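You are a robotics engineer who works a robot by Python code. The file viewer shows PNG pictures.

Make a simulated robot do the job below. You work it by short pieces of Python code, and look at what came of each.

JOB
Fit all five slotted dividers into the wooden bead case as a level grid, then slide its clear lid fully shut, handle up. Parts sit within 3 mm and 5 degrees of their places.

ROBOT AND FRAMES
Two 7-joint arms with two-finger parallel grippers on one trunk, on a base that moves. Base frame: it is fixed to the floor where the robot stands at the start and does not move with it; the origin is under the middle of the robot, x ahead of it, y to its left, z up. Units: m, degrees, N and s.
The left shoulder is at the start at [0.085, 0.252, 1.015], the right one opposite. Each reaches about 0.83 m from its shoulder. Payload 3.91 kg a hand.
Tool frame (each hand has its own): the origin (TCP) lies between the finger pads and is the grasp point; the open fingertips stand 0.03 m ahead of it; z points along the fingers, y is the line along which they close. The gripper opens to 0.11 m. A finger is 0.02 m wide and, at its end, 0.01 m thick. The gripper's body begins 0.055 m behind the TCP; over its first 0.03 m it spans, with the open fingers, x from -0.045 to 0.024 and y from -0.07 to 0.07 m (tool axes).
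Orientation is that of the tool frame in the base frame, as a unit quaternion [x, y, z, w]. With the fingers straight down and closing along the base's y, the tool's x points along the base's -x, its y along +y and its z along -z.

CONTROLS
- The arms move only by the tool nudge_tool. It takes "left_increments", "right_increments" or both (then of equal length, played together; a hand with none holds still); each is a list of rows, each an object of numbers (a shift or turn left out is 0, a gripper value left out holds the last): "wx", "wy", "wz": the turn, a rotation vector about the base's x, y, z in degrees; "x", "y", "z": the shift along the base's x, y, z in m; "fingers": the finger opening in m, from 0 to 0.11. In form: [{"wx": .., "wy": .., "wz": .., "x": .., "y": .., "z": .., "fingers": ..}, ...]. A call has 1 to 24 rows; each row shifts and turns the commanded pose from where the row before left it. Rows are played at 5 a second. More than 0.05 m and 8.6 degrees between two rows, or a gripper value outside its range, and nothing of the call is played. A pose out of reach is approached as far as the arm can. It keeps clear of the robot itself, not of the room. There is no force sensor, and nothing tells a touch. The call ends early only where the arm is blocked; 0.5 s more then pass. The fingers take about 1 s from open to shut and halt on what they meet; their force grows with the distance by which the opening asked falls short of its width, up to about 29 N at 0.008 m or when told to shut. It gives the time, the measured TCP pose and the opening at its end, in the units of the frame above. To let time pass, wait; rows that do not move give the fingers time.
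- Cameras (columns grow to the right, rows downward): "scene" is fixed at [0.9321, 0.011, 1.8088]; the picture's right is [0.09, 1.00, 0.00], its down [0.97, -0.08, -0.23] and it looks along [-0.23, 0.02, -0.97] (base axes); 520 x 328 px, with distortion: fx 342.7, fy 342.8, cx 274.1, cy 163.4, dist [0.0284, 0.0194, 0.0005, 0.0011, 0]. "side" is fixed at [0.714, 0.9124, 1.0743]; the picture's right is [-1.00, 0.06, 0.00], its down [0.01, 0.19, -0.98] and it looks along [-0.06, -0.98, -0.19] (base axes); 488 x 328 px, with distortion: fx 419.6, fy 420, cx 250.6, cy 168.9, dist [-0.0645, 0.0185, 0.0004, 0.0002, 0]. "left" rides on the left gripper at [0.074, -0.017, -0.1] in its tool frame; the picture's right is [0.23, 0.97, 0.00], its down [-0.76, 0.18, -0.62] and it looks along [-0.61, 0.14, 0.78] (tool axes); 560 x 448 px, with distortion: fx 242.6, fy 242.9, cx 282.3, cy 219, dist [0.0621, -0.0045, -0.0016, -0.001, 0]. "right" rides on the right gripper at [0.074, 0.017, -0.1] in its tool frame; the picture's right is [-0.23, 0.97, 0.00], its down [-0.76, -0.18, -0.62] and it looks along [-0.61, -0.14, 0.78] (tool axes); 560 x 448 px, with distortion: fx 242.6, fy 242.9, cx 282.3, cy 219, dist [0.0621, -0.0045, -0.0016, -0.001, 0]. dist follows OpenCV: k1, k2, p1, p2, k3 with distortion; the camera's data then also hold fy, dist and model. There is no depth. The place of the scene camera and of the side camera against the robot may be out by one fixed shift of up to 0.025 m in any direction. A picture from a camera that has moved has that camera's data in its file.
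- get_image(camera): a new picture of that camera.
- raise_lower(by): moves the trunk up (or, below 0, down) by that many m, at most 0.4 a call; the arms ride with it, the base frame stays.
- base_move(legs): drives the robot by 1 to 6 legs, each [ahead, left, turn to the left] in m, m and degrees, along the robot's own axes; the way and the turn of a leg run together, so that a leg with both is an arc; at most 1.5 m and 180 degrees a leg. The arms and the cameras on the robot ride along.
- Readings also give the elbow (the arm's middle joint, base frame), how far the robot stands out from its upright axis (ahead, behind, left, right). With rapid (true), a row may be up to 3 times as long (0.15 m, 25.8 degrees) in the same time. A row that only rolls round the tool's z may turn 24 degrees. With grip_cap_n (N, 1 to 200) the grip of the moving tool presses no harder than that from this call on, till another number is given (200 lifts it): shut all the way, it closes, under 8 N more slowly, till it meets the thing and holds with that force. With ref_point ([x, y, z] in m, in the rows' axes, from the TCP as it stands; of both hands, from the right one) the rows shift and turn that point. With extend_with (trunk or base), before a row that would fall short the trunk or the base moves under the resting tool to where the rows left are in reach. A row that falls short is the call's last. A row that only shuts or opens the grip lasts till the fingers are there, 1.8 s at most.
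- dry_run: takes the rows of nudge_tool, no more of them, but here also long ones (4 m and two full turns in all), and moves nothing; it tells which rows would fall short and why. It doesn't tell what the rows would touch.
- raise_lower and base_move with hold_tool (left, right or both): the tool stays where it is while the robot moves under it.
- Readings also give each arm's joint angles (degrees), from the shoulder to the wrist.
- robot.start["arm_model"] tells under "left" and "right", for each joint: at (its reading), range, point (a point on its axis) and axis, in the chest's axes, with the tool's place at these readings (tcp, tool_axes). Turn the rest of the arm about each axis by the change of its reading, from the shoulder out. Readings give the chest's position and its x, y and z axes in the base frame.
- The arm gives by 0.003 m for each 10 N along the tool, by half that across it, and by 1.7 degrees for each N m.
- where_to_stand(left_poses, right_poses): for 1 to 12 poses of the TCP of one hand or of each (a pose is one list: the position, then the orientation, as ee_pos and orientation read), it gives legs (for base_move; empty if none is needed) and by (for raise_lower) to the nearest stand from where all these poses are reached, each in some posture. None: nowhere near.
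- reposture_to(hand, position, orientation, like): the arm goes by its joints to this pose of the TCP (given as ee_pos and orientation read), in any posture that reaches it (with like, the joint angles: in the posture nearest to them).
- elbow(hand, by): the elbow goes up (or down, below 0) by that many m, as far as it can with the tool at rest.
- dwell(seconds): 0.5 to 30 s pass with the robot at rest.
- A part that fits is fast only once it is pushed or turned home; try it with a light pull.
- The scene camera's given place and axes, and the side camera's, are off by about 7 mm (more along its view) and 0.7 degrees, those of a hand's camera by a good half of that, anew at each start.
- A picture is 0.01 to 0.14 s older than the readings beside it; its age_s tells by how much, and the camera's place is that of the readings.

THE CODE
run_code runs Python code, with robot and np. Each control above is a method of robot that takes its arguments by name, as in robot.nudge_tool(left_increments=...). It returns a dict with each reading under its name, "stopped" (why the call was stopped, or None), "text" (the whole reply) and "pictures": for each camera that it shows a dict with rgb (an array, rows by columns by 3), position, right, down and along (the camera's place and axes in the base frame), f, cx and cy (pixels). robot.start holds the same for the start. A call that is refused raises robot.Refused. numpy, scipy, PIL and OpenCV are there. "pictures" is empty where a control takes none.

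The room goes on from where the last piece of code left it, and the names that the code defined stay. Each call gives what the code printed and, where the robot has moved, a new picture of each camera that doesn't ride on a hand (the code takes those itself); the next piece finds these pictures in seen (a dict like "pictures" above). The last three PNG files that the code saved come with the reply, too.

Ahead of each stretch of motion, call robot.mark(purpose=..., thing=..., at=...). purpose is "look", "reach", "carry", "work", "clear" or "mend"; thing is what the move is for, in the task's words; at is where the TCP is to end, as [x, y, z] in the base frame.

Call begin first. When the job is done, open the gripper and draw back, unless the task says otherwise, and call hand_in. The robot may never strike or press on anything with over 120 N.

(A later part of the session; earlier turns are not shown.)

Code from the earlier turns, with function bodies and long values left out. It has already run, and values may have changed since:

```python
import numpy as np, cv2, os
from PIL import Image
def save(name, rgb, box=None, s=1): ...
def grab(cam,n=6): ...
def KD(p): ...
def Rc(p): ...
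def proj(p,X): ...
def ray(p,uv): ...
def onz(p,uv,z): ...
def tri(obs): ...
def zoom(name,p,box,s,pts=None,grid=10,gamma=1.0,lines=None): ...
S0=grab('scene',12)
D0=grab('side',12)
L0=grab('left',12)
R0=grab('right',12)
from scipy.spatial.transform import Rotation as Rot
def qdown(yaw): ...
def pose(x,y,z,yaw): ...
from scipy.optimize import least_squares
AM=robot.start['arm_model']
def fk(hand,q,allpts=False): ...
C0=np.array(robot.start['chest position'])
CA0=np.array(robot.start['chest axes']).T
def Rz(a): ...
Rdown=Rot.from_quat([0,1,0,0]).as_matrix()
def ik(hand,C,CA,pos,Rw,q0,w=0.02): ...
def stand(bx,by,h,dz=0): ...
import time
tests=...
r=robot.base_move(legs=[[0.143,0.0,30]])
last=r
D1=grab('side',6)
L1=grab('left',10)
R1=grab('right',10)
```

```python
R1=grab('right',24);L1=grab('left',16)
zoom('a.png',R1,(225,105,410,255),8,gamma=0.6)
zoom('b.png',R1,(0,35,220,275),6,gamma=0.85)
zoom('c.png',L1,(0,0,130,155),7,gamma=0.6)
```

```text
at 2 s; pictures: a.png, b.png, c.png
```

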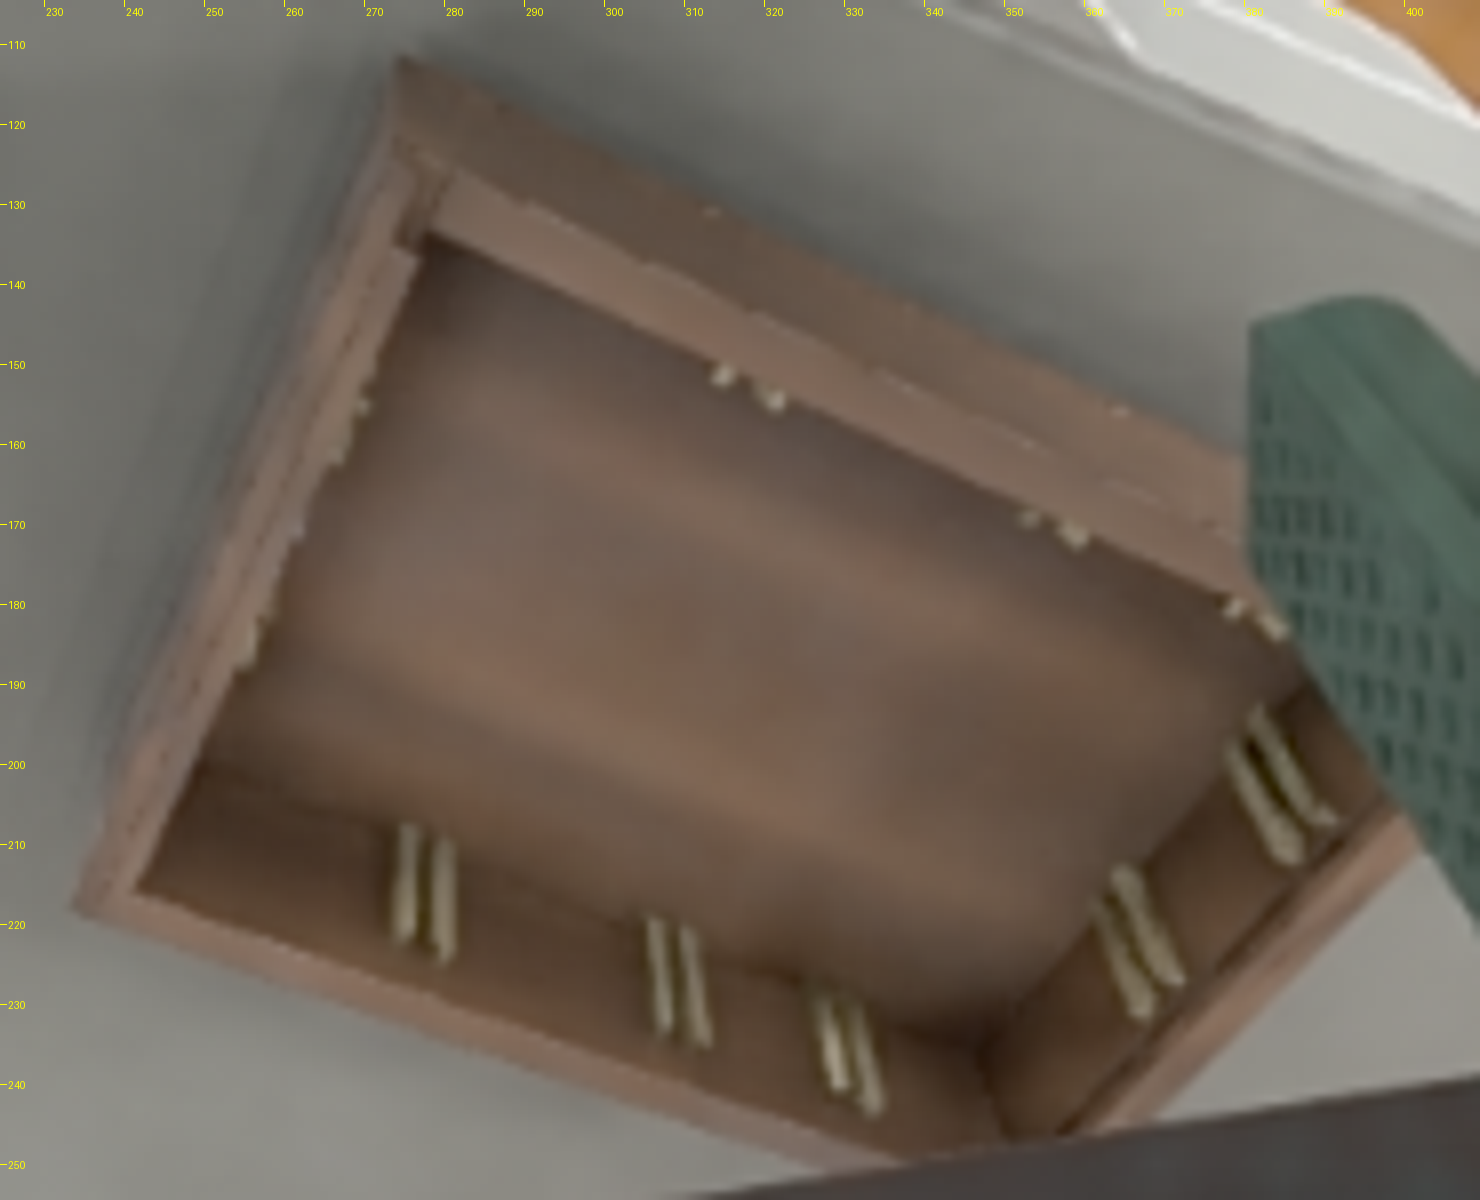

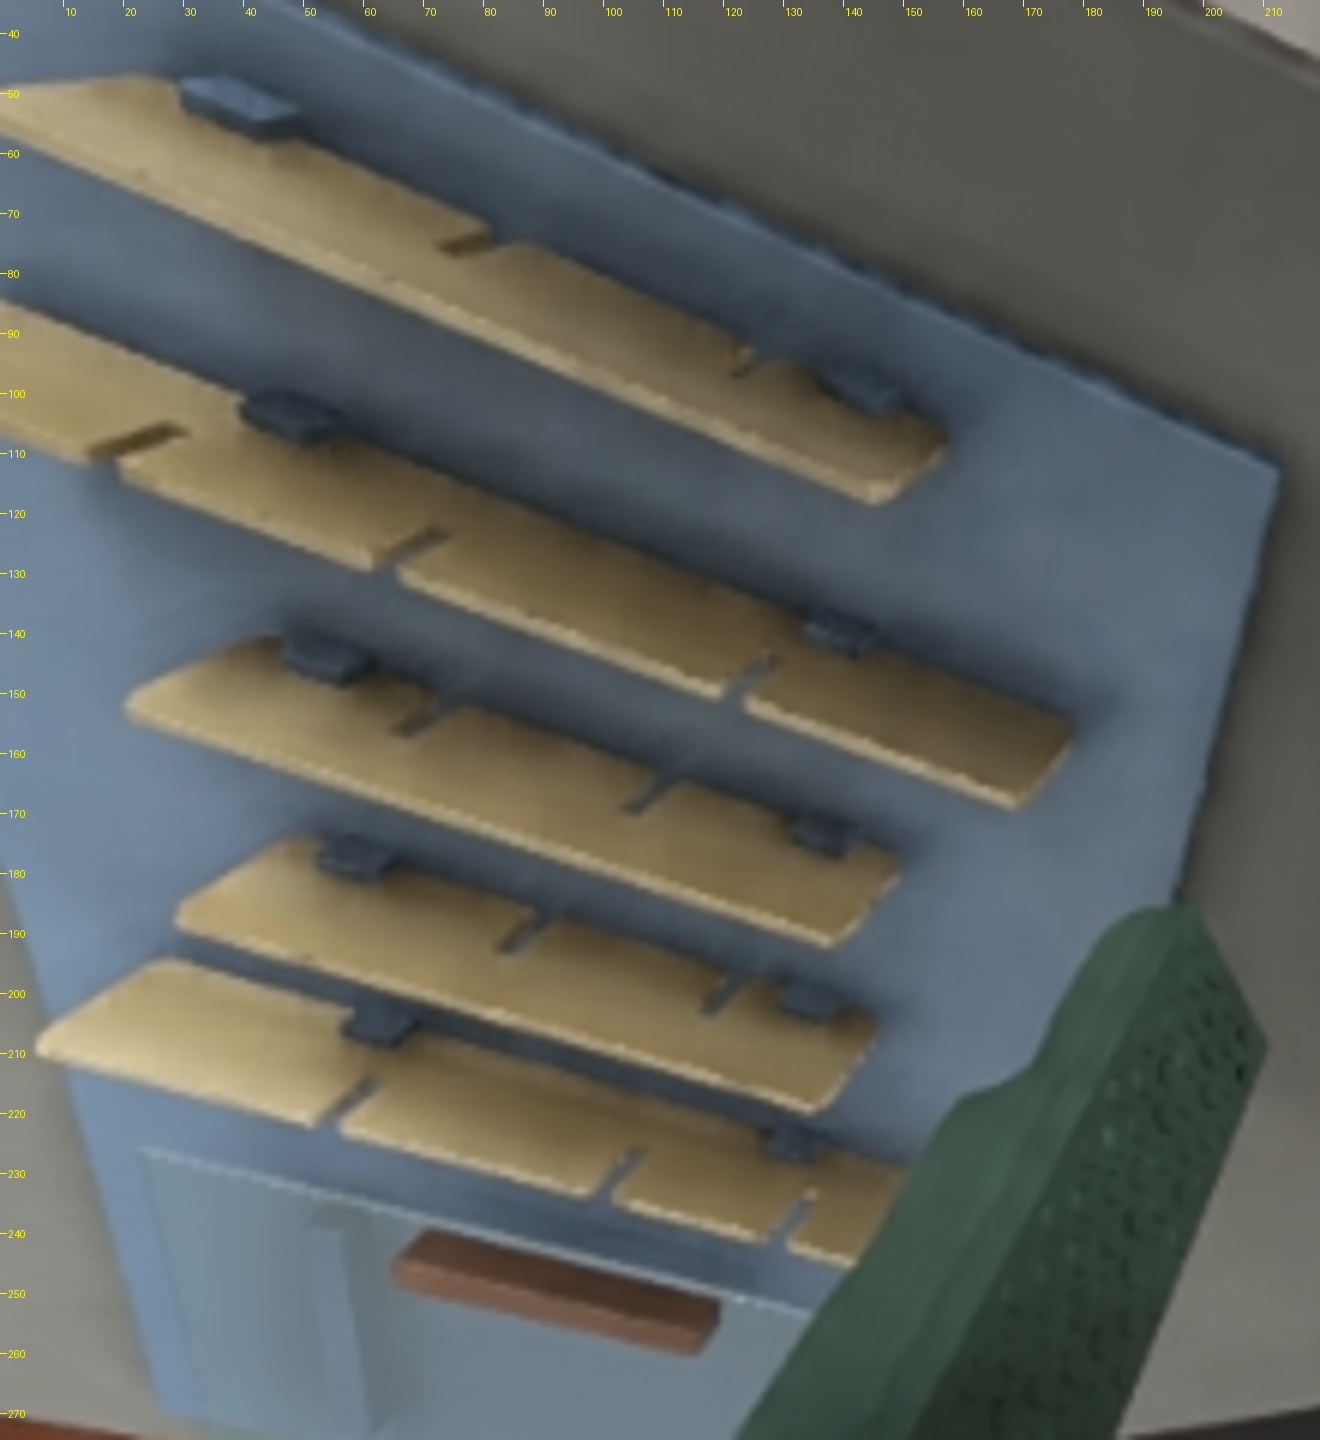

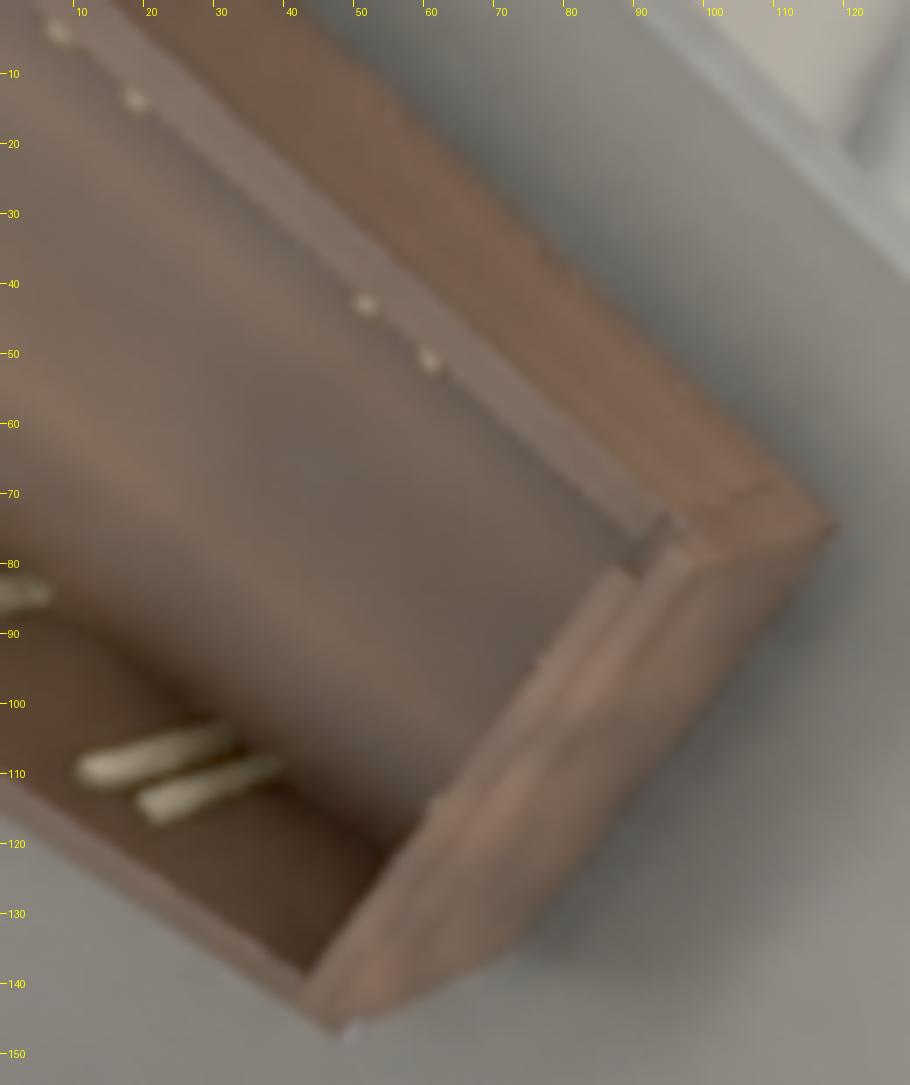

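```python
PIC={}
def addpic(name,p,cam): p['cam']=cam; PIC[name]=p
for n,p,c in [('S0',S0,'scene'),('D0',D0,'side'),('L0',L0,'left'),('R0',R0,'right'),('R1',R1,'right'),('L1',L1,'left')]: addpic(n,p,c)
PAR={};PRI={}
def par(n,v,s=None): 
    PAR[n]=float(v)
    if s: PRI[n]=(float(v),s)
for c,sp,sr in [('scene',.012,.7),('side',.012,.7),('left',.003,.4),('right',.003,.4)]:
    for i in range(3): par(f'{c}_p{i}',0,sp); par(f'{c}_r{i}',0,np.radians(sr))
def picpar(n,sp=.0004,sr=.08):
    for i in range(3): par(f'{n}_p{i}',0,sp); par(f'{n}_r{i}',0,np.radians(sr))
for n in ('L0','R0','R1','L1'): picpar(n)
for n,v,s in [('cx',.68,.1),('cy',.215,.1),('cyaw',-8.3,10),('zt',.745,.05),('a',.07,.02),('b',.105,.02),('w',.01,.004),('H',.056,.02),('zf',.006,.004),('hn',.046,.01),('zr',.042,.01),
  ('u1',-.032,.02),('u2',.014,.02),('v1',-.046,.02),('v2',.016,.02),('v3',.059,.02),('g',.005,.003),('e',.002,.001),
  ('mx',.6,.1),('my',-.1,.1),('myaw',-7,10),('zm',.005,.004),('mw',.133,.03),('ml',.48,.1),('Hd',.038,.01),('td',.004,.001),('cl',.001,.001),
  ('lx',.91,.05),('ly',-.137,.05),('lyaw',-7,10),('lz',.02,.01),('lw',.109,.02),('ll',.15,.02),('hw',.04,.01),('h0',.002,.003),('h1',.016,.005),('hh',.012,.005)]: par(n,v,s)
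for i,(x,y) in enumerate([(.616,-.1),(.673,-.108),(.73,-.115),(.787,-.122),(.845,-.13)],1):
    par(f'd{i}x',x,.03);par(f'd{i}y',y,.03);par(f'd{i}yaw',0,0.7);par(f'd{i}lean',0,2.)
def cam(n,P=None):
    P=P or PAR; p=PIC[n]; c=p['cam']; q=dict(p); R=Rc(p)
    dp=np.array([P[f'{c}_p{i}']+P.get(f'{n}_p{i}',0) for i in range(3)]); dr=np.array([P[f'{c}_r{i}']+P.get(f'{n}_r{i}',0) for i in range(3)])
    q['position']=p['position']+R.T@dp; R2=cv2.Rodrigues(dr)[0]@R
    q['right'],q['down'],q['along']=R2
    return q
def fr(x,y,z,yaw,u,v,h):
    c,s=np.cos(np.radians(yaw)),np.sin(np.radians(yaw)); return np.array([x+c*u-s*v,y+s*u+c*v,z+h])
def CS(P,u,v,h): return fr(P['cx'],P['cy'],P['zt'],P['cyaw'],u,v,h)
def MT(P,u,v,h): return fr(P['mx'],P['my'],P['zt']+P['zm'],P['myaw'],u,v,h)
def DV(P,i,u,v,h): return fr(P[f'd{i}x'],P[f'd{i}y'],P['zt']+P['zm'],P['myaw']+P[f'd{i}yaw'],u+(h-P['Hd']/2)*np.radians(P[f'd{i}lean']),v,h)
def LD(P,u,v,h): return fr(P['lx'],P['ly'],P['zt']+P['lz'],P['lyaw'],u,v,h)
SG={'A':(-1,-1),'B':(-1,1),'C':(1,1),'D':(1,-1)}
def dlen(P,i): return (P['b'] if i in (2,5) else P['a'])-P['cl']
def slots(P,i):
    return {1:[-P['u2'],-P['u1']],4:[-P['u2'],-P['u1']],3:[P['u1'],P['u2']],2:[-P['v3'],-P['v2'],-P['v1']],5:[P['v1'],P['v2'],P['v3']]}[i]
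def pt(P,n):
    if callable(n): return n(P)
    t=n.split('_')
    if t[0] in SG:
        su,sv=SG[t[0]]; o=P['w'] if t[1] in('bot','top') else 0
        return CS(P,su*(P['a']+o),sv*(P['b']+o),{'bot':0,'top':P['H'],'itop':P['H'],'floor':P['zf']}[t[1]])
    if t[0] in('far','near','py','my'):
        k=t[1][0]; sg=-1 if t[1][1]=='a' else 1; h=P['zr'] if t[2]=='t' else P['zf']
        if t[0] in('far','near'): return CS(P,(1 if t[0]=='far' else -1)*(P['a']-P['e']),P['v'+k]+sg*P['g'],h)
        return CS(P,P['u'+k]+sg*P['g'],(1 if t[0]=='py' else -1)*(P['b']-P['e']),h)
    if t[0]=='mat': return MT(P,0 if t[1][0]=='n' else P['ml'],P['mw']*(1 if t[1][1]=='p' else -1),0)
    if t[0]=='lid': return LD(P,0 if t[1][0]=='n' else P['ll'],P['lw']*(1 if t[1][1]=='p' else -1),0)
    if t[0]=='h': return LD(P,P['h0'] if t[1][1]=='n' else P['h1'],P['hw']*(1 if t[1][2]=='p' else -1),P['hh'] if t[1][0]=='t' else 0)
    i=int(t[0][1])
    if t[1][0]=='s': return DV(P,i,0,slots(P,i)[int(t[1][1])-1],P['Hd'])
    v=dlen(P,i)*(1 if t[1][1]=='p' else -1)
    return DV(P,i,0,v,P['Hd']) if t[1][0]=='t' else DV(P,i,-P['td']/2 if t[1][0]=='b' else 0,v,0)
OBS=[]
def obs(pic,box,s,d,sig=0.6):
    for n,(X,Y) in d.items(): OBS.append((pic,n,np.array([box[0]-.5+X/s,box[1]-.5+Y/s]),sig))
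obs('R1',(225,105),8,dict(A_bot=(400,55),D_top=(68,905),D_itop=(133,890),C_floor=(985,1045),far_1a_t=(403,935),far_1a_b=(410,825),far_1b_t=(443,955),far_1b_b=(445,840),far_2a_t=(662,1030),far_2a_b=(655,918),far_2b_t=(703,1042),far_2b_b=(688,928),far_3a_t=(840,1085),far_3a_b=(825,995),far_3b_t=(875,1108),far_3b_b=(855,1005),near_1a_t=(724,375),near_1b_t=(773,400),near_2a_t=(1030,518),near_2b_t=(1076,535),near_3a_t=(1235,608),near_3b_t=(1275,628),py_1a_t=(1328,820),py_1a_b=(1257,710),py_1b_t=(1292,858),py_1b_b=(1232,745),py_2a_t=(1175,980),py_2a_b=(1123,870),py_2b_t=(1143,1015),py_2b_b=(1097,905)))
obs('R1',(0,35),6,dict(d1_tp=(880,495),d1_bp=(950,435),d1_bm=(140,75),d2_tp=(1020,803),d2_bp=(1078,728),d2_s1=(105,460),d2_s2=(388,570),d2_s3=(733,698),d3_tm=(124,710),d3_tp=(835,942),d3_bp=(903,862),d3_bm=(255,635),d4_tm=(175,918),d4_tp=(818,1108),d4_bp=(880,1022),d4_bm=(295,835),d5_tm=(35,1050),d5_bm=(168,958),d5_s1=(328,1125),d5_s2=(603,1195),d5_s3=(778,1240),mat_np=(1280,470),h_tfm=(393,1285),h_tfp=(697,1355),h_bnm=(425,1230),h_bnp=(720,1303),lid_nm=(138,1148)))
obs('L0',(150,90),7,dict(A_bot=(228,90),A_top=(148,152),B_bot=(1088,435),B_top=(1103,522),C_top=(877,975),C_floor=(868,832),far_1a_t=(358,755),far_1b_t=(395,765),far_2a_t=(575,820),far_2b_t=(605,833),far_3a_t=(717,868),far_3b_t=(747,868),near_1a_t=(450,308),near_1b_t=(495,325),near_2a_t=(706,404),near_3a_t=(872,468),near_3b_t=(908,482)))
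obs('L0',(0,40),6,dict(d1_tp=(420,430),d2_tp=(600,683),d3_tp=(475,812),d4_tp=(497,962),d2_s3=(345,602),d2_s2=(43,507),d5_s1=(103,992),d5_s2=(340,1050),mat_np=(790,398)))
obs('L1',(0,0),7,dict(B_bot=(840,525),C_top=(335,1038),near_2a_t=(58,32),near_2b_t=(136,100),near_3a_t=(366,304),near_3b_t=(431,360),far_3a_t=(95,770),far_3b_t=(155,805)),1.0)
obs('R0',(240,150),5,dict(d1_tm=(268,410),d1_tp=(680,381),d1_bm=(262,332),d2_tm=(185,528),d2_s1=(297,525),mat_nm=(78,292),A_bot=(1138,105),near_1a_t=(1466,193),near_1b_t=(1510,190)))
obs('S0',(285,120),14,dict(A_top=(190,100),B_top=(1230,155),C_top=(1245,850),C_itop=(1190,815),D_itop=(220,760),near_1a_t=(482,187),near_1b_t=(526,190),near_2b_t=(803,198),near_3b_t=(1000,208),py_1a_t=(1160,355),py_2a_t=(1162,548),py_2b_t=(1162,595),far_2b_t=(790,790),far_3a_t=(960,802),far_3b_t=(1001,802)),.5)
obs('S0',(180,130),12,dict(d1_tm=(338,160),d1_tp=(875,183),d2_tm=(172,372),d2_tp=(998,402),d2_s1=(347,380),d2_s2=(516,385),d2_s3=(764,395),d3_tm=(290,600),d3_tp=(845,625),d4_tm=(288,832),d4_tp=(840,860),d5_tm=(108,1062),d5_tp=(962,1102),d5_s1=(355,1072),d5_s2=(612,1085),d5_s3=(790,1093),mat_nm=(125,105),mat_np=(1128,148)),.5)
obs('S0',(168,230),12,dict(lid_nm=(230,128),lid_np=(1117,165),lid_fp=(1080,812),lid_fm=(163,782),h_tnm=(497,143),h_tnp=(835,155),h_tfp=(830,215),h_tfm=(495,203),mat_fm=(68,805),mat_fp=(1197,855)),.5)
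obs('D0',(175,215),11,dict(A_top=(1265,140),D_top=(400,108),C_top=(98,652),B_top=(1283,703),C_bot=(108,1022),B_bot=(1275,1080),my_2b_t=(718,208),my_2b_b=(720,408),my_2a_t=(768,207),my_2a_b=(766,407),my_1b_t=(974,208),my_1b_b=(971,417),my_1a_t=(1026,208),my_1a_b=(1018,415),D_floor=(440,398)),.5)
obs('D0',(55,183),7,dict(d5_tm=(882,55),d5_tp=(738,205),d5_cp=(748,320),d4_tm=(1012,78),d4_tp=(935,185),d4_cp=(942,292),d3_tm=(1160,85),d3_tp=(1105,185),d2_tm=(1320,65),d1_tm=(1466,92),mat_fp=(58,338),mat_nm=(1537,150),h_tnm=(678,118),h_tfp=(580,175),h_bnp=(613,215),h_bfp=(582,213),lid_nm=(735,115),lid_np=(553,285)),.6)
EDG=[]  # (pic, fnA, fnB, pixel points, sigma)
def fastproj(q,X):
    R=np.array([q['right'],q['down'],q['along']]); Xc=(np.atleast_2d(X)-q['position'])@R.T
    x=Xc[:,0]/Xc[:,2];y=Xc[:,1]/Xc[:,2];r2=x*x+y*y;k1,k2,p1,p2,k3=q['dist'];f=1+k1*r2+k2*r2*r2
    return np.c_[q['f']*(x*f+2*p1*x*y+p2*(r2+2*x*x))+q['cx'],q['fy']*(y*f+p1*(r2+2*y*y)+2*p2*x*y)+q['cy']]
def normpts(p,uv):
    K,D=KD(p); n=cv2.undistortPointsIter(np.array(uv,float).reshape(-1,1,2),K,D,None,None,(3,50,1e-9)).reshape(-1,2); return np.c_[n,np.ones(len(n))]
def edgeres(q,A,B,n):
    R=np.array([q['right'],q['down'],q['along']]); l=np.cross(R@(A-q['position']),R@(B-q['position']))
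    return n@l/np.hypot(l[0],l[1])*q['f']
def resid(P):
    cs={n:cam(n,P) for n in PIC}; out=[]
    for pic,n,uv,sig in OBS: out.append((fastproj(cs[pic],pt(P,n))[0]-uv)/sig)
    for pic,A,B,n,sig in EDG: out.append(edgeres(cs[pic],pt(P,A),pt(P,B),n)/sig)
    return np.concatenate(out)
SD={}
def solve(free=None,it=6,verbose=True):
    names=list(free or PAR); 
    for k in range(it):
        r=resid(PAR); w=1/np.sqrt(1+(r/2)**2)
        J=np.zeros((len(r),len(names)))
        for j,n in enumerate(names):
            P=dict(PAR); h=PRI[n][1]*1e-3; P[n]+=h; J[:,j]=(resid(P)-r)/h*PRI[n][1]
        rp=np.array([(PAR[n]-PRI[n][0])/PRI[n][1] for n in names])
        Hs=(J*w[:,None]).T@(J*w[:,None])+np.eye(len(names)); d=-np.linalg.solve(Hs,J.T@(w*w*r)+rp)
        for j,n in enumerate(names): PAR[n]+=d[j]*PRI[n][1]
    C=np.linalg.inv(Hs)
    for j,n in enumerate(names): SD[n]=np.sqrt(C[j,j])*PRI[n][1]
    r=resid(PAR)
    if verbose: print('rms',np.sqrt(np.mean(r**2)),len(r))
def show(names=None):
    o=[]
    for n in names or PAR:
        k=1 if ('yaw' in n or 'lean' in n or 'deg' in n) else (57.3 if '_r' in n else 1000)
        o.append(f'{n}={PAR[n]*k:.2f}({SD.get(n,0)*k:.2f})')
    print(' '.join(o))
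def worst(th=1.3):
    for pic,n,uv,sig in OBS:
        e=fastproj(cam(pic),pt(PAR,n))[0]-uv
        if np.abs(e).max()>th: print(pic,n,e.round(1))
t=time.time();solve();show();worst();print(time.time()-t)
```

```text
rms 0.6669756556090439 352
scene_p0=-16.74(6.11) scene_r0=-0.24(0.34) scene_p1=3.31(6.70) scene_r1=-0.76(0.30) scene_p2=-2.37(4.75) scene_r2=-0.25(0.21) side_p0=2.74(3.71) side_r0=0.24(0.13) side_p1=-1.94(3.14) side_r1=-0.13(0.21) side_p2=11.89(4.31) side_r2=0.20(0.15) left_p0=0.61(1.82) left_r0=-0.06(0.21) left_p1=-0.46(2.20) left_r1=-0.39(0.20) left_p2=5.68(2.06) left_r2=0.33(0.17) right_p0=1.44(1.91) right_r0=0.27(0.17) right_p1=2.28(2.04) right_r1=0.45(0.15) right_p2=-4.13(2.14) right_r2=0.10(0.16) L0_p0=-0.03(0.39) L0_r0=-0.05(0.07) L0_p1=-0.15(0.39) L0_r1=0.00(0.07) L0_p2=0.03(0.39) L0_r2=-0.02(0.07) R0_p0=0.05(0.39) R0_r0=0.06(0.07) R0_p1=0.19(0.38) R0_r1=-0.02(0.07) R0_p2=-0.02(0.39) R0_r2=-0.01(0.07) R1_p0=-0.02(0.39) R1_r0=-0.05(0.07) R1_p1=-0.15(0.38) R1_r1=0.03(0.07) R1_p2=-0.05(0.39) R1_r2=0.01(0.07) L1_p0=0.04(0.39) L1_r0=0.05(0.07) L1_p1=0.14(0.39) L1_r1=-0.02(0.07) L1_p2=0.07(0.39) L1_r2=0.03(0.07) cx=678.42(2.75) cy=216.50(2.10) cyaw=-8.09(0.20) zt=748.10(2.91) a=69.27(0.52) b=104.39(0.65) w=10.10(0.44) H=54.77(0.71) zf=4.54(0.72) hn=46.00(10.00) zr=43.31(0.69) u1=-31.87(0.44) u2=14.20(0.43) v1=-44.19(0.36) v2=17.66(0.32) v3=61.67(0.43) g=4.81(0.14) e=2.24(0.41) mx=591.26(2.70) my=-97.65(2.52) myaw=-7.64(0.22) zm=6.54(1.02) mw=134.43(0.80) ml=478.37(2.62) Hd=38.16(0.54) td=3.79(0.84) cl=0.68(0.42) lx=907.97(4.06) ly=-141.50(3.29) lyaw=-7.53(0.31) lz=20.69(1.22) lw=108.43(0.81) ll=149.66(1.46) hw=40.02(0.45) h0=2.12(0.91) h1=14.03(0.96) hh=14.23(0.88) d1x=616.67(2.75) d1y=-101.93(2.52) d1yaw=-0.10(0.29) d1lean=0.51(1.07) d2x=674.05(3.00) d2y=-109.41(2.65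) d2yaw=0.06(0.26) d2lean=-0.35(1.38) d3x=731.76(3.24) d3y=-117.67(2.82) d3yaw=0.13(0.33) d3lean=-0.08(1.20) d4x=788.66(3.50) d4y=-124.83(2.97) d4yaw=-0.03(0.34) d4lean=0.35(1.21) d5x=845.96(3.76) d5y=-132.13(3.14) d5yaw=0.18(0.29) d5lean=0.95(1.28)
R1 far_3a_b [-1.2 -1.9]
R1 far_3b_b [-0.6 -1.5]
R1 d1_bm [ 2.2 -0.1]
9.046784400939941
at 2 s; pictures: none, as the robot has not moved
```

```python
from scipy.spatial.transform import Slerp
def Ryaw(y): return Rz(y)@Rdown
def meas(r=None,h='right'):
    r=r or last; return np.array(r[h+'_ee_pos']),Rot.from_quat(r[h+'_orientation']).as_matrix()
def yawtilt(R):
    M=R@Rdown.T; y=np.degrees(np.arctan2(M[1,0]-M[0,1],M[0,0]+M[1,1])); t=Rot.from_matrix(M@Rz(y).T).as_rotvec(degrees=True); return y,t[:2]
p,R=meas(); CMD=dict(p=p.copy(),yaw=yawtilt(R)[0],tilt=np.zeros(2),f=0.11); print(CMD,yawtilt(R))
def cmdR(yaw,tilt): return Rot.from_rotvec([tilt[0],tilt[1],0],degrees=True).as_matrix()@Ryaw(yaw)
def mkrows(states,c=None):
    c=c or CMD; p0=c['p'];R0_=cmdR(c['yaw'],c['tilt']); rows=[]
    for p,yaw,tilt,f in states:
        R=cmdR(yaw,tilt); w=Rot.from_matrix(R@R0_.T).as_rotvec(degrees=True); d=p-p0
        row=dict(x=float(d[0]),y=float(d[1]),z=float(d[2]),wx=float(w[0]),wy=float(w[1]),wz=float(w[2]))
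        if f is not None: row['fingers']=float(f)
        rows.append(row);p0=p;R0_=R
    return rows
def prof(n,acc=0.25):
    t=(np.arange(n)+.5)/n; v=np.minimum(1,np.minimum(t,1-t)/acc); return np.cumsum(v)/v.sum()
def line(p,yaw=None,f=None,n=6,tilt=None,c=None):
    c=c or CMD; p=np.array(p,float); yaw=c['yaw'] if yaw is None else yaw; tilt=c['tilt'] if tilt is None else np.array(tilt,float)
    return [(c['p']+(p-c['p'])*s,c['yaw']+(yaw-c['yaw'])*s,c['tilt']+(tilt-c['tilt'])*s,None if f is None else c['f']+(f-c['f'])*s) for s in prof(n)]
def status(r):
    p,R=meas(r); y,t=yawtilt(R); y=CMD['yaw']+(y-CMD['yaw']+180)%360-180
    print('t',r['clock'],'stopped',r['stopped'],'pos',p,'err mm',((p-CMD['p'])*1000).round(1),'yaw %.2f (cmd %.2f)'%(y,CMD['yaw']),'tilt',t.round(2),'grip',r['right_grip_width'],'q',r['right_joint angles'],'chest',r['chest position'])
def play(states,dry=False,**kw):
    global last
    rows=mkrows(states)
    if dry: print(robot.dry_run(right_increments=rows)['text']); return
    r=robot.nudge_tool(right_increments=rows,**kw); last=r
    CMD['p'],CMD['yaw'],CMD['tilt']=states[-1][0].copy(),states[-1][1],np.array(states[-1][2])
    fs=[s[3] for s in states if s[3] is not None]
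    if fs: CMD['f']=fs[-1]
    status(r)
    extra=[l for l in r['text'].split('\n') if not any(l.startswith(k) for k in ('clock','left_','right_','trunk','robot x','stands','chest'))]
    if extra: print(extra)
    return r
P=PAR
hov=DV(P,2,0,0,P['Hd']+0.065); yw=P['myaw']-90
st=line(hov,yw,0.036,n=20)
print(hov,max(abs(r['wz']) for r in mkrows(st)))
play(st,dry=True)
g=DV(P,2,0,0,P['Hd']+0.01)
up=g+[0,0,.07]; pl=CS(P,P['u1'],0,0.12)
play([(hov,yw,np.zeros(2),None),(g,yw,np.zeros(2),None),(up,yw,np.zeros(2),None),((up+pl)/2,yw+90,np.zeros(2),None),(pl,P['cyaw']+90,np.zeros(2),None),(pl-[0,0,.07],P['cyaw']+90,np.zeros(2),None)],dry=True)
```

```text
{'p': array([0.5612, 0.1189, 0.9976]), 'yaw': np.float64(30.017827353317372), 'tilt': array([0., 0.]), 'f': 0.11} (np.float64(30.017827353317372), array([0., 0.]))
[ 0.67353527 -0.10934567  0.85779685] 8.510270523596327
every row is in reach
every row is in reach
at 2 s; pictures: scene, side
```

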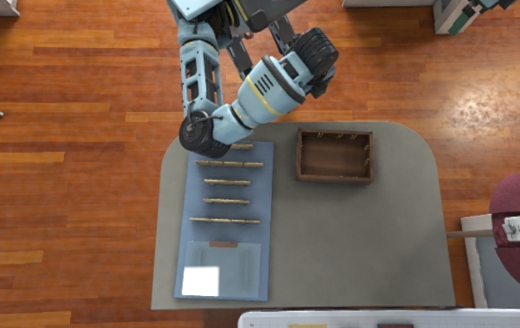

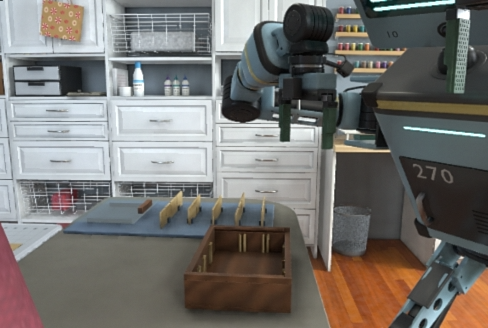

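```python
robot.mark(purpose='reach',thing='long slotted divider',at=g.round(3).tolist())
play(st)
R2=grab('right',20);D2=grab('side',6);S2=grab('scene',6)
addpic('R2',R2,'right');picpar('R2')
print({k:v for k,v in R2.items() if k!='rgb'})
def model_lines(P,which=('case','mat',1,2,3,4,5,'lid')):
    Ls=[]
    if 'case' in which:
        for k in('top','bot','itop','floor'):
            for a,b in zip('ABCD','BCDA'): Ls.append((pt(P,a+'_'+k),pt(P,b+'_'+k)))
        for wl,ks in(('far','123'),('near','123'),('py','12'),('my','12')):
            for k in ks:
                for s in 'ab': Ls.append((pt(P,f'{wl}_{k}{s}_t'),pt(P,f'{wl}_{k}{s}_b')))
    if 'mat' in which:
        c=['mat_nm','mat_np','mat_fp','mat_fm']
        for a,b in zip(c,c[1:]+c[:1]): Ls.append((pt(P,a),pt(P,b)))
    if 'lid' in which:
        for c in (['lid_nm','lid_np','lid_fp','lid_fm'],['h_tnm','h_tnp','h_tfp','h_tfm']):
            for a,b in zip(c,c[1:]+c[:1]): Ls.append((pt(P,a),pt(P,b)))
    for i in range(1,6):
        if i in which:
            l=dlen(P,i)
            for u in(-P['td']/2,P['td']/2):
                c=[DV(P,i,u,-l,0),DV(P,i,u,-l,P['Hd']),DV(P,i,u,l,P['Hd']),DV(P,i,u,l,0)]
                for a,b in zip(c,c[1:]+c[:1]): Ls.append((a,b))
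    return Ls
def plines(q,Ls):
    o=[]
    for A,B in Ls:
        X=A+(B-A)*np.linspace(0,1,12)[:,None]; Xc=(X-q['position'])@Rc(q).T
        ok=(Xc[:,2]>0.02)&(np.hypot(Xc[:,0],Xc[:,1])<1.8*Xc[:,2])
        if ok.sum()>1: o.append(fastproj(q,X[ok]))
    return o
zoom('a.png',R2,(0,0,560,290),3,grid=20,gamma=.8)
zoom('b.png',R2,(0,0,560,290),3,grid=20,gamma=.8,lines=plines(cam('R2'),model_lines(PAR)))
```

```text
t 6.6 stopped None pos [ 0.6727 -0.1086  0.8564] err mm [-0.8  0.7 -1.4] yaw -97.46 (cmd -97.64) tilt [0. 0.] grip 0.0359 q [128.8, 84.5, -88.1, 127.4, -86.2, 94.3, -9.5] chest [0.1966, 0.0717, 1.0282]
["right joints allow a turn about the tool's z of: [180.0, -160.0]"]
{'position': array([ 0.6985, -0.0363,  0.9574]), 'right': array([ 0.9362, -0.3513, -0.    ]), 'down': array([-0.2756, -0.7345,  0.62  ]), 'along': array([-0.2178, -0.5805, -0.7846]), 'f': 242.6, 'cx': 282.3, 'cy': 219.0, 'fy': 242.9, 'dist': array([ 0.0621, -0.0045, -0.0016, -0.001 ,  0.    ]), 'model': 'radial', 'age_s': 0.035, 'std': 3.919180393218994, 'cam': 'right'}
at 7 s; pictures: scene, side, a.png, b.png
```

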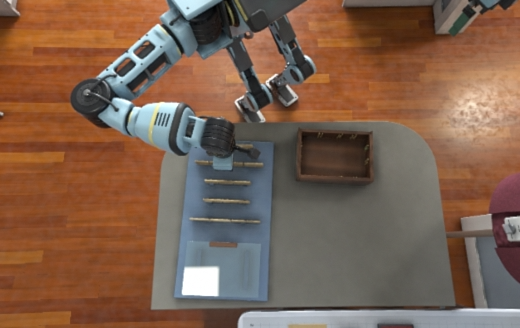

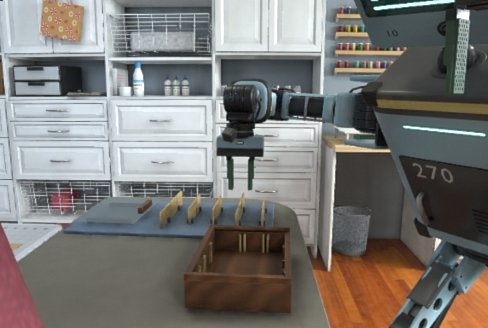

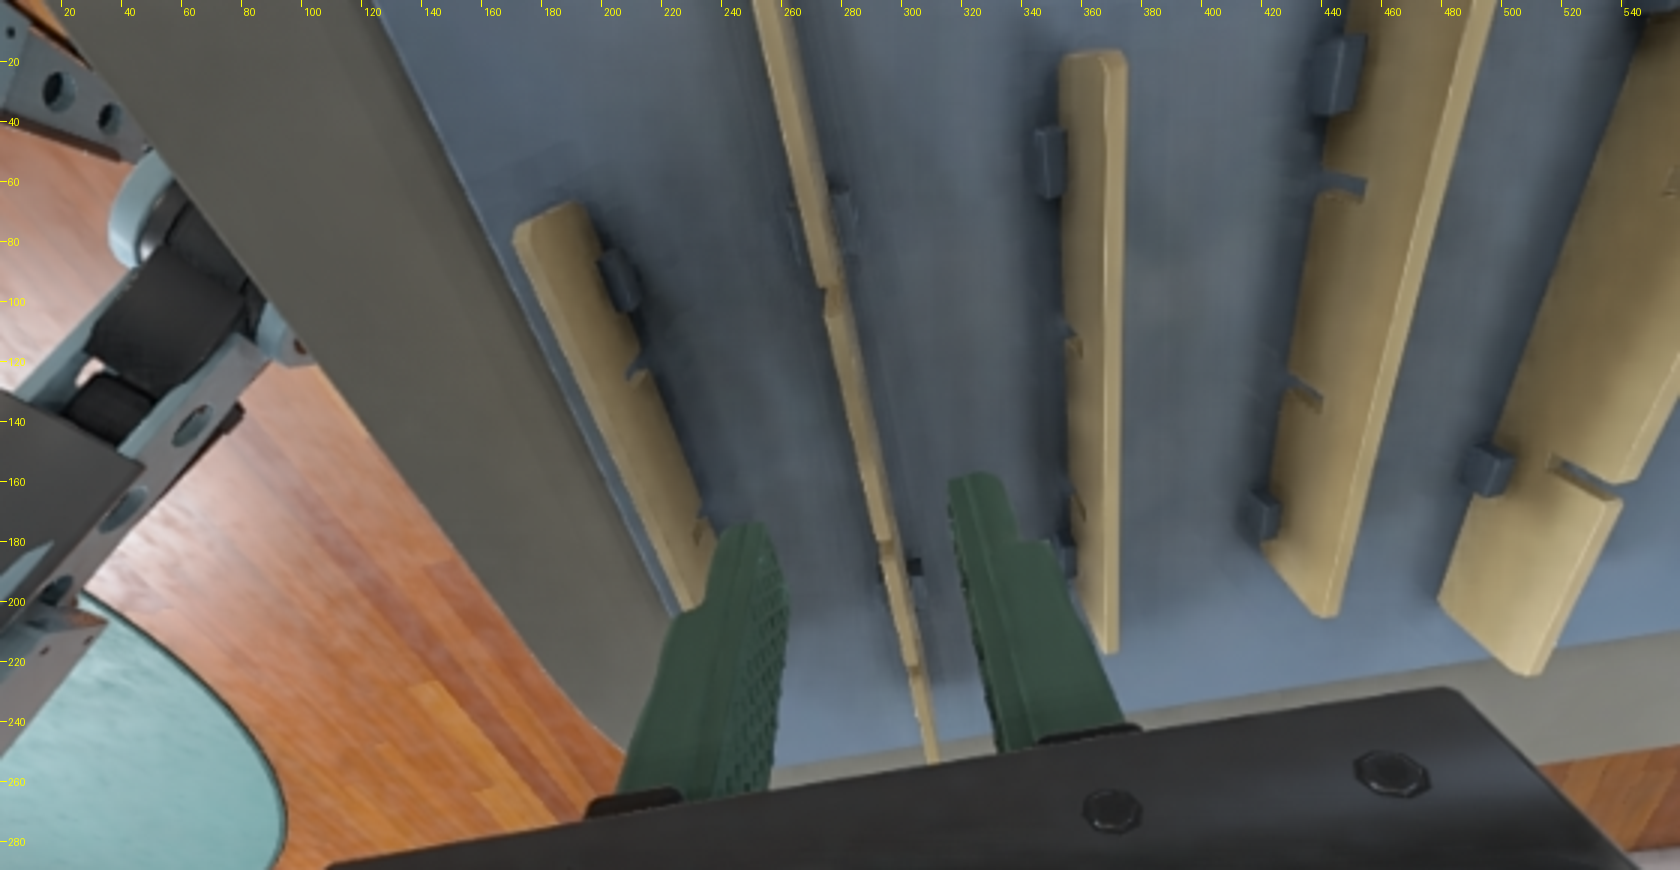

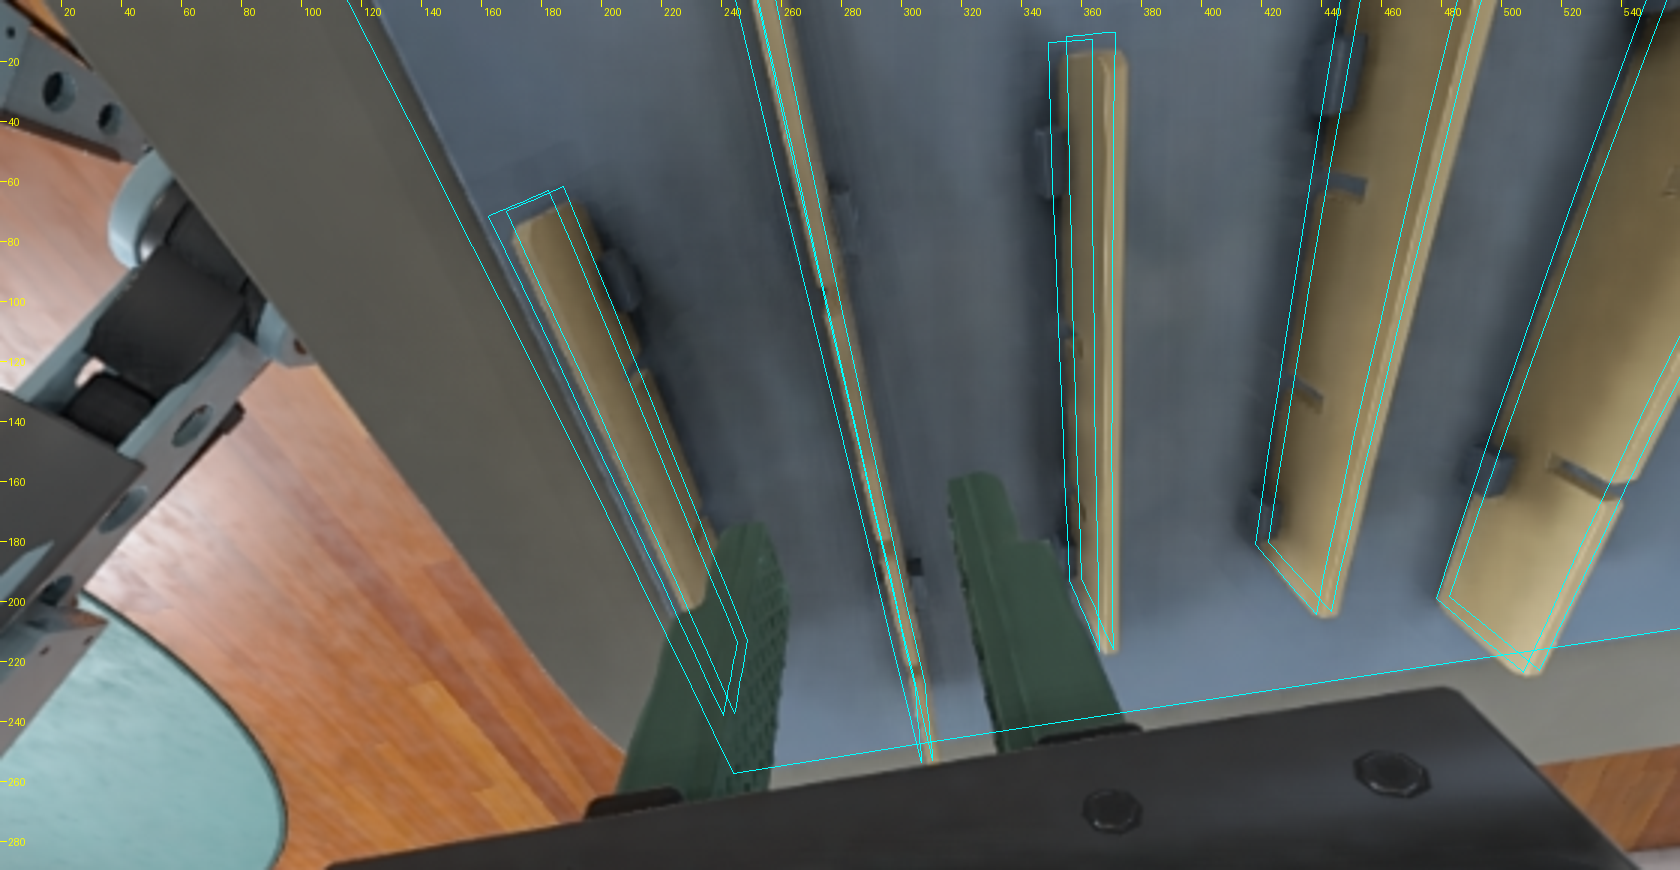

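```python
zoom('a.png',R2,(160,0,385,262),5,gamma=.7)
zoom('b.png',R2,(400,0,560,235),5,gamma=.8)
im1=zoom(None,R1,(170,175,230,235),10,gamma=.6);im2=zoom(None,R1,(365,130,425,190),10,gamma=.6)
im3=zoom(None,R2,(220,160,280,220),10,gamma=.6);im4=zoom(None,R2,(300,145,360,205),10,gamma=.6)
im5=zoom(None,D2,(212,140,272,200),10,gamma=.7);im6=zoom(None,D1,(275,95,335,155),10,gamma=.7)
def tile(name,ims,nc):
    w=max(i.width for i in ims);h=max(i.height for i in ims);nr=(len(ims)+nc-1)//nc
    o=Image.new('RGB',(w*nc,h*nr))
    for k,i in enumerate(ims): o.paste(i,((k%nc)*w,(k//nc)*h))
    o.save(name)
tile('c.png',[im1,im2,im5,im3,im4,im6],3)
```

```text
at 7 s; pictures: a.png, b.png, c.png
```

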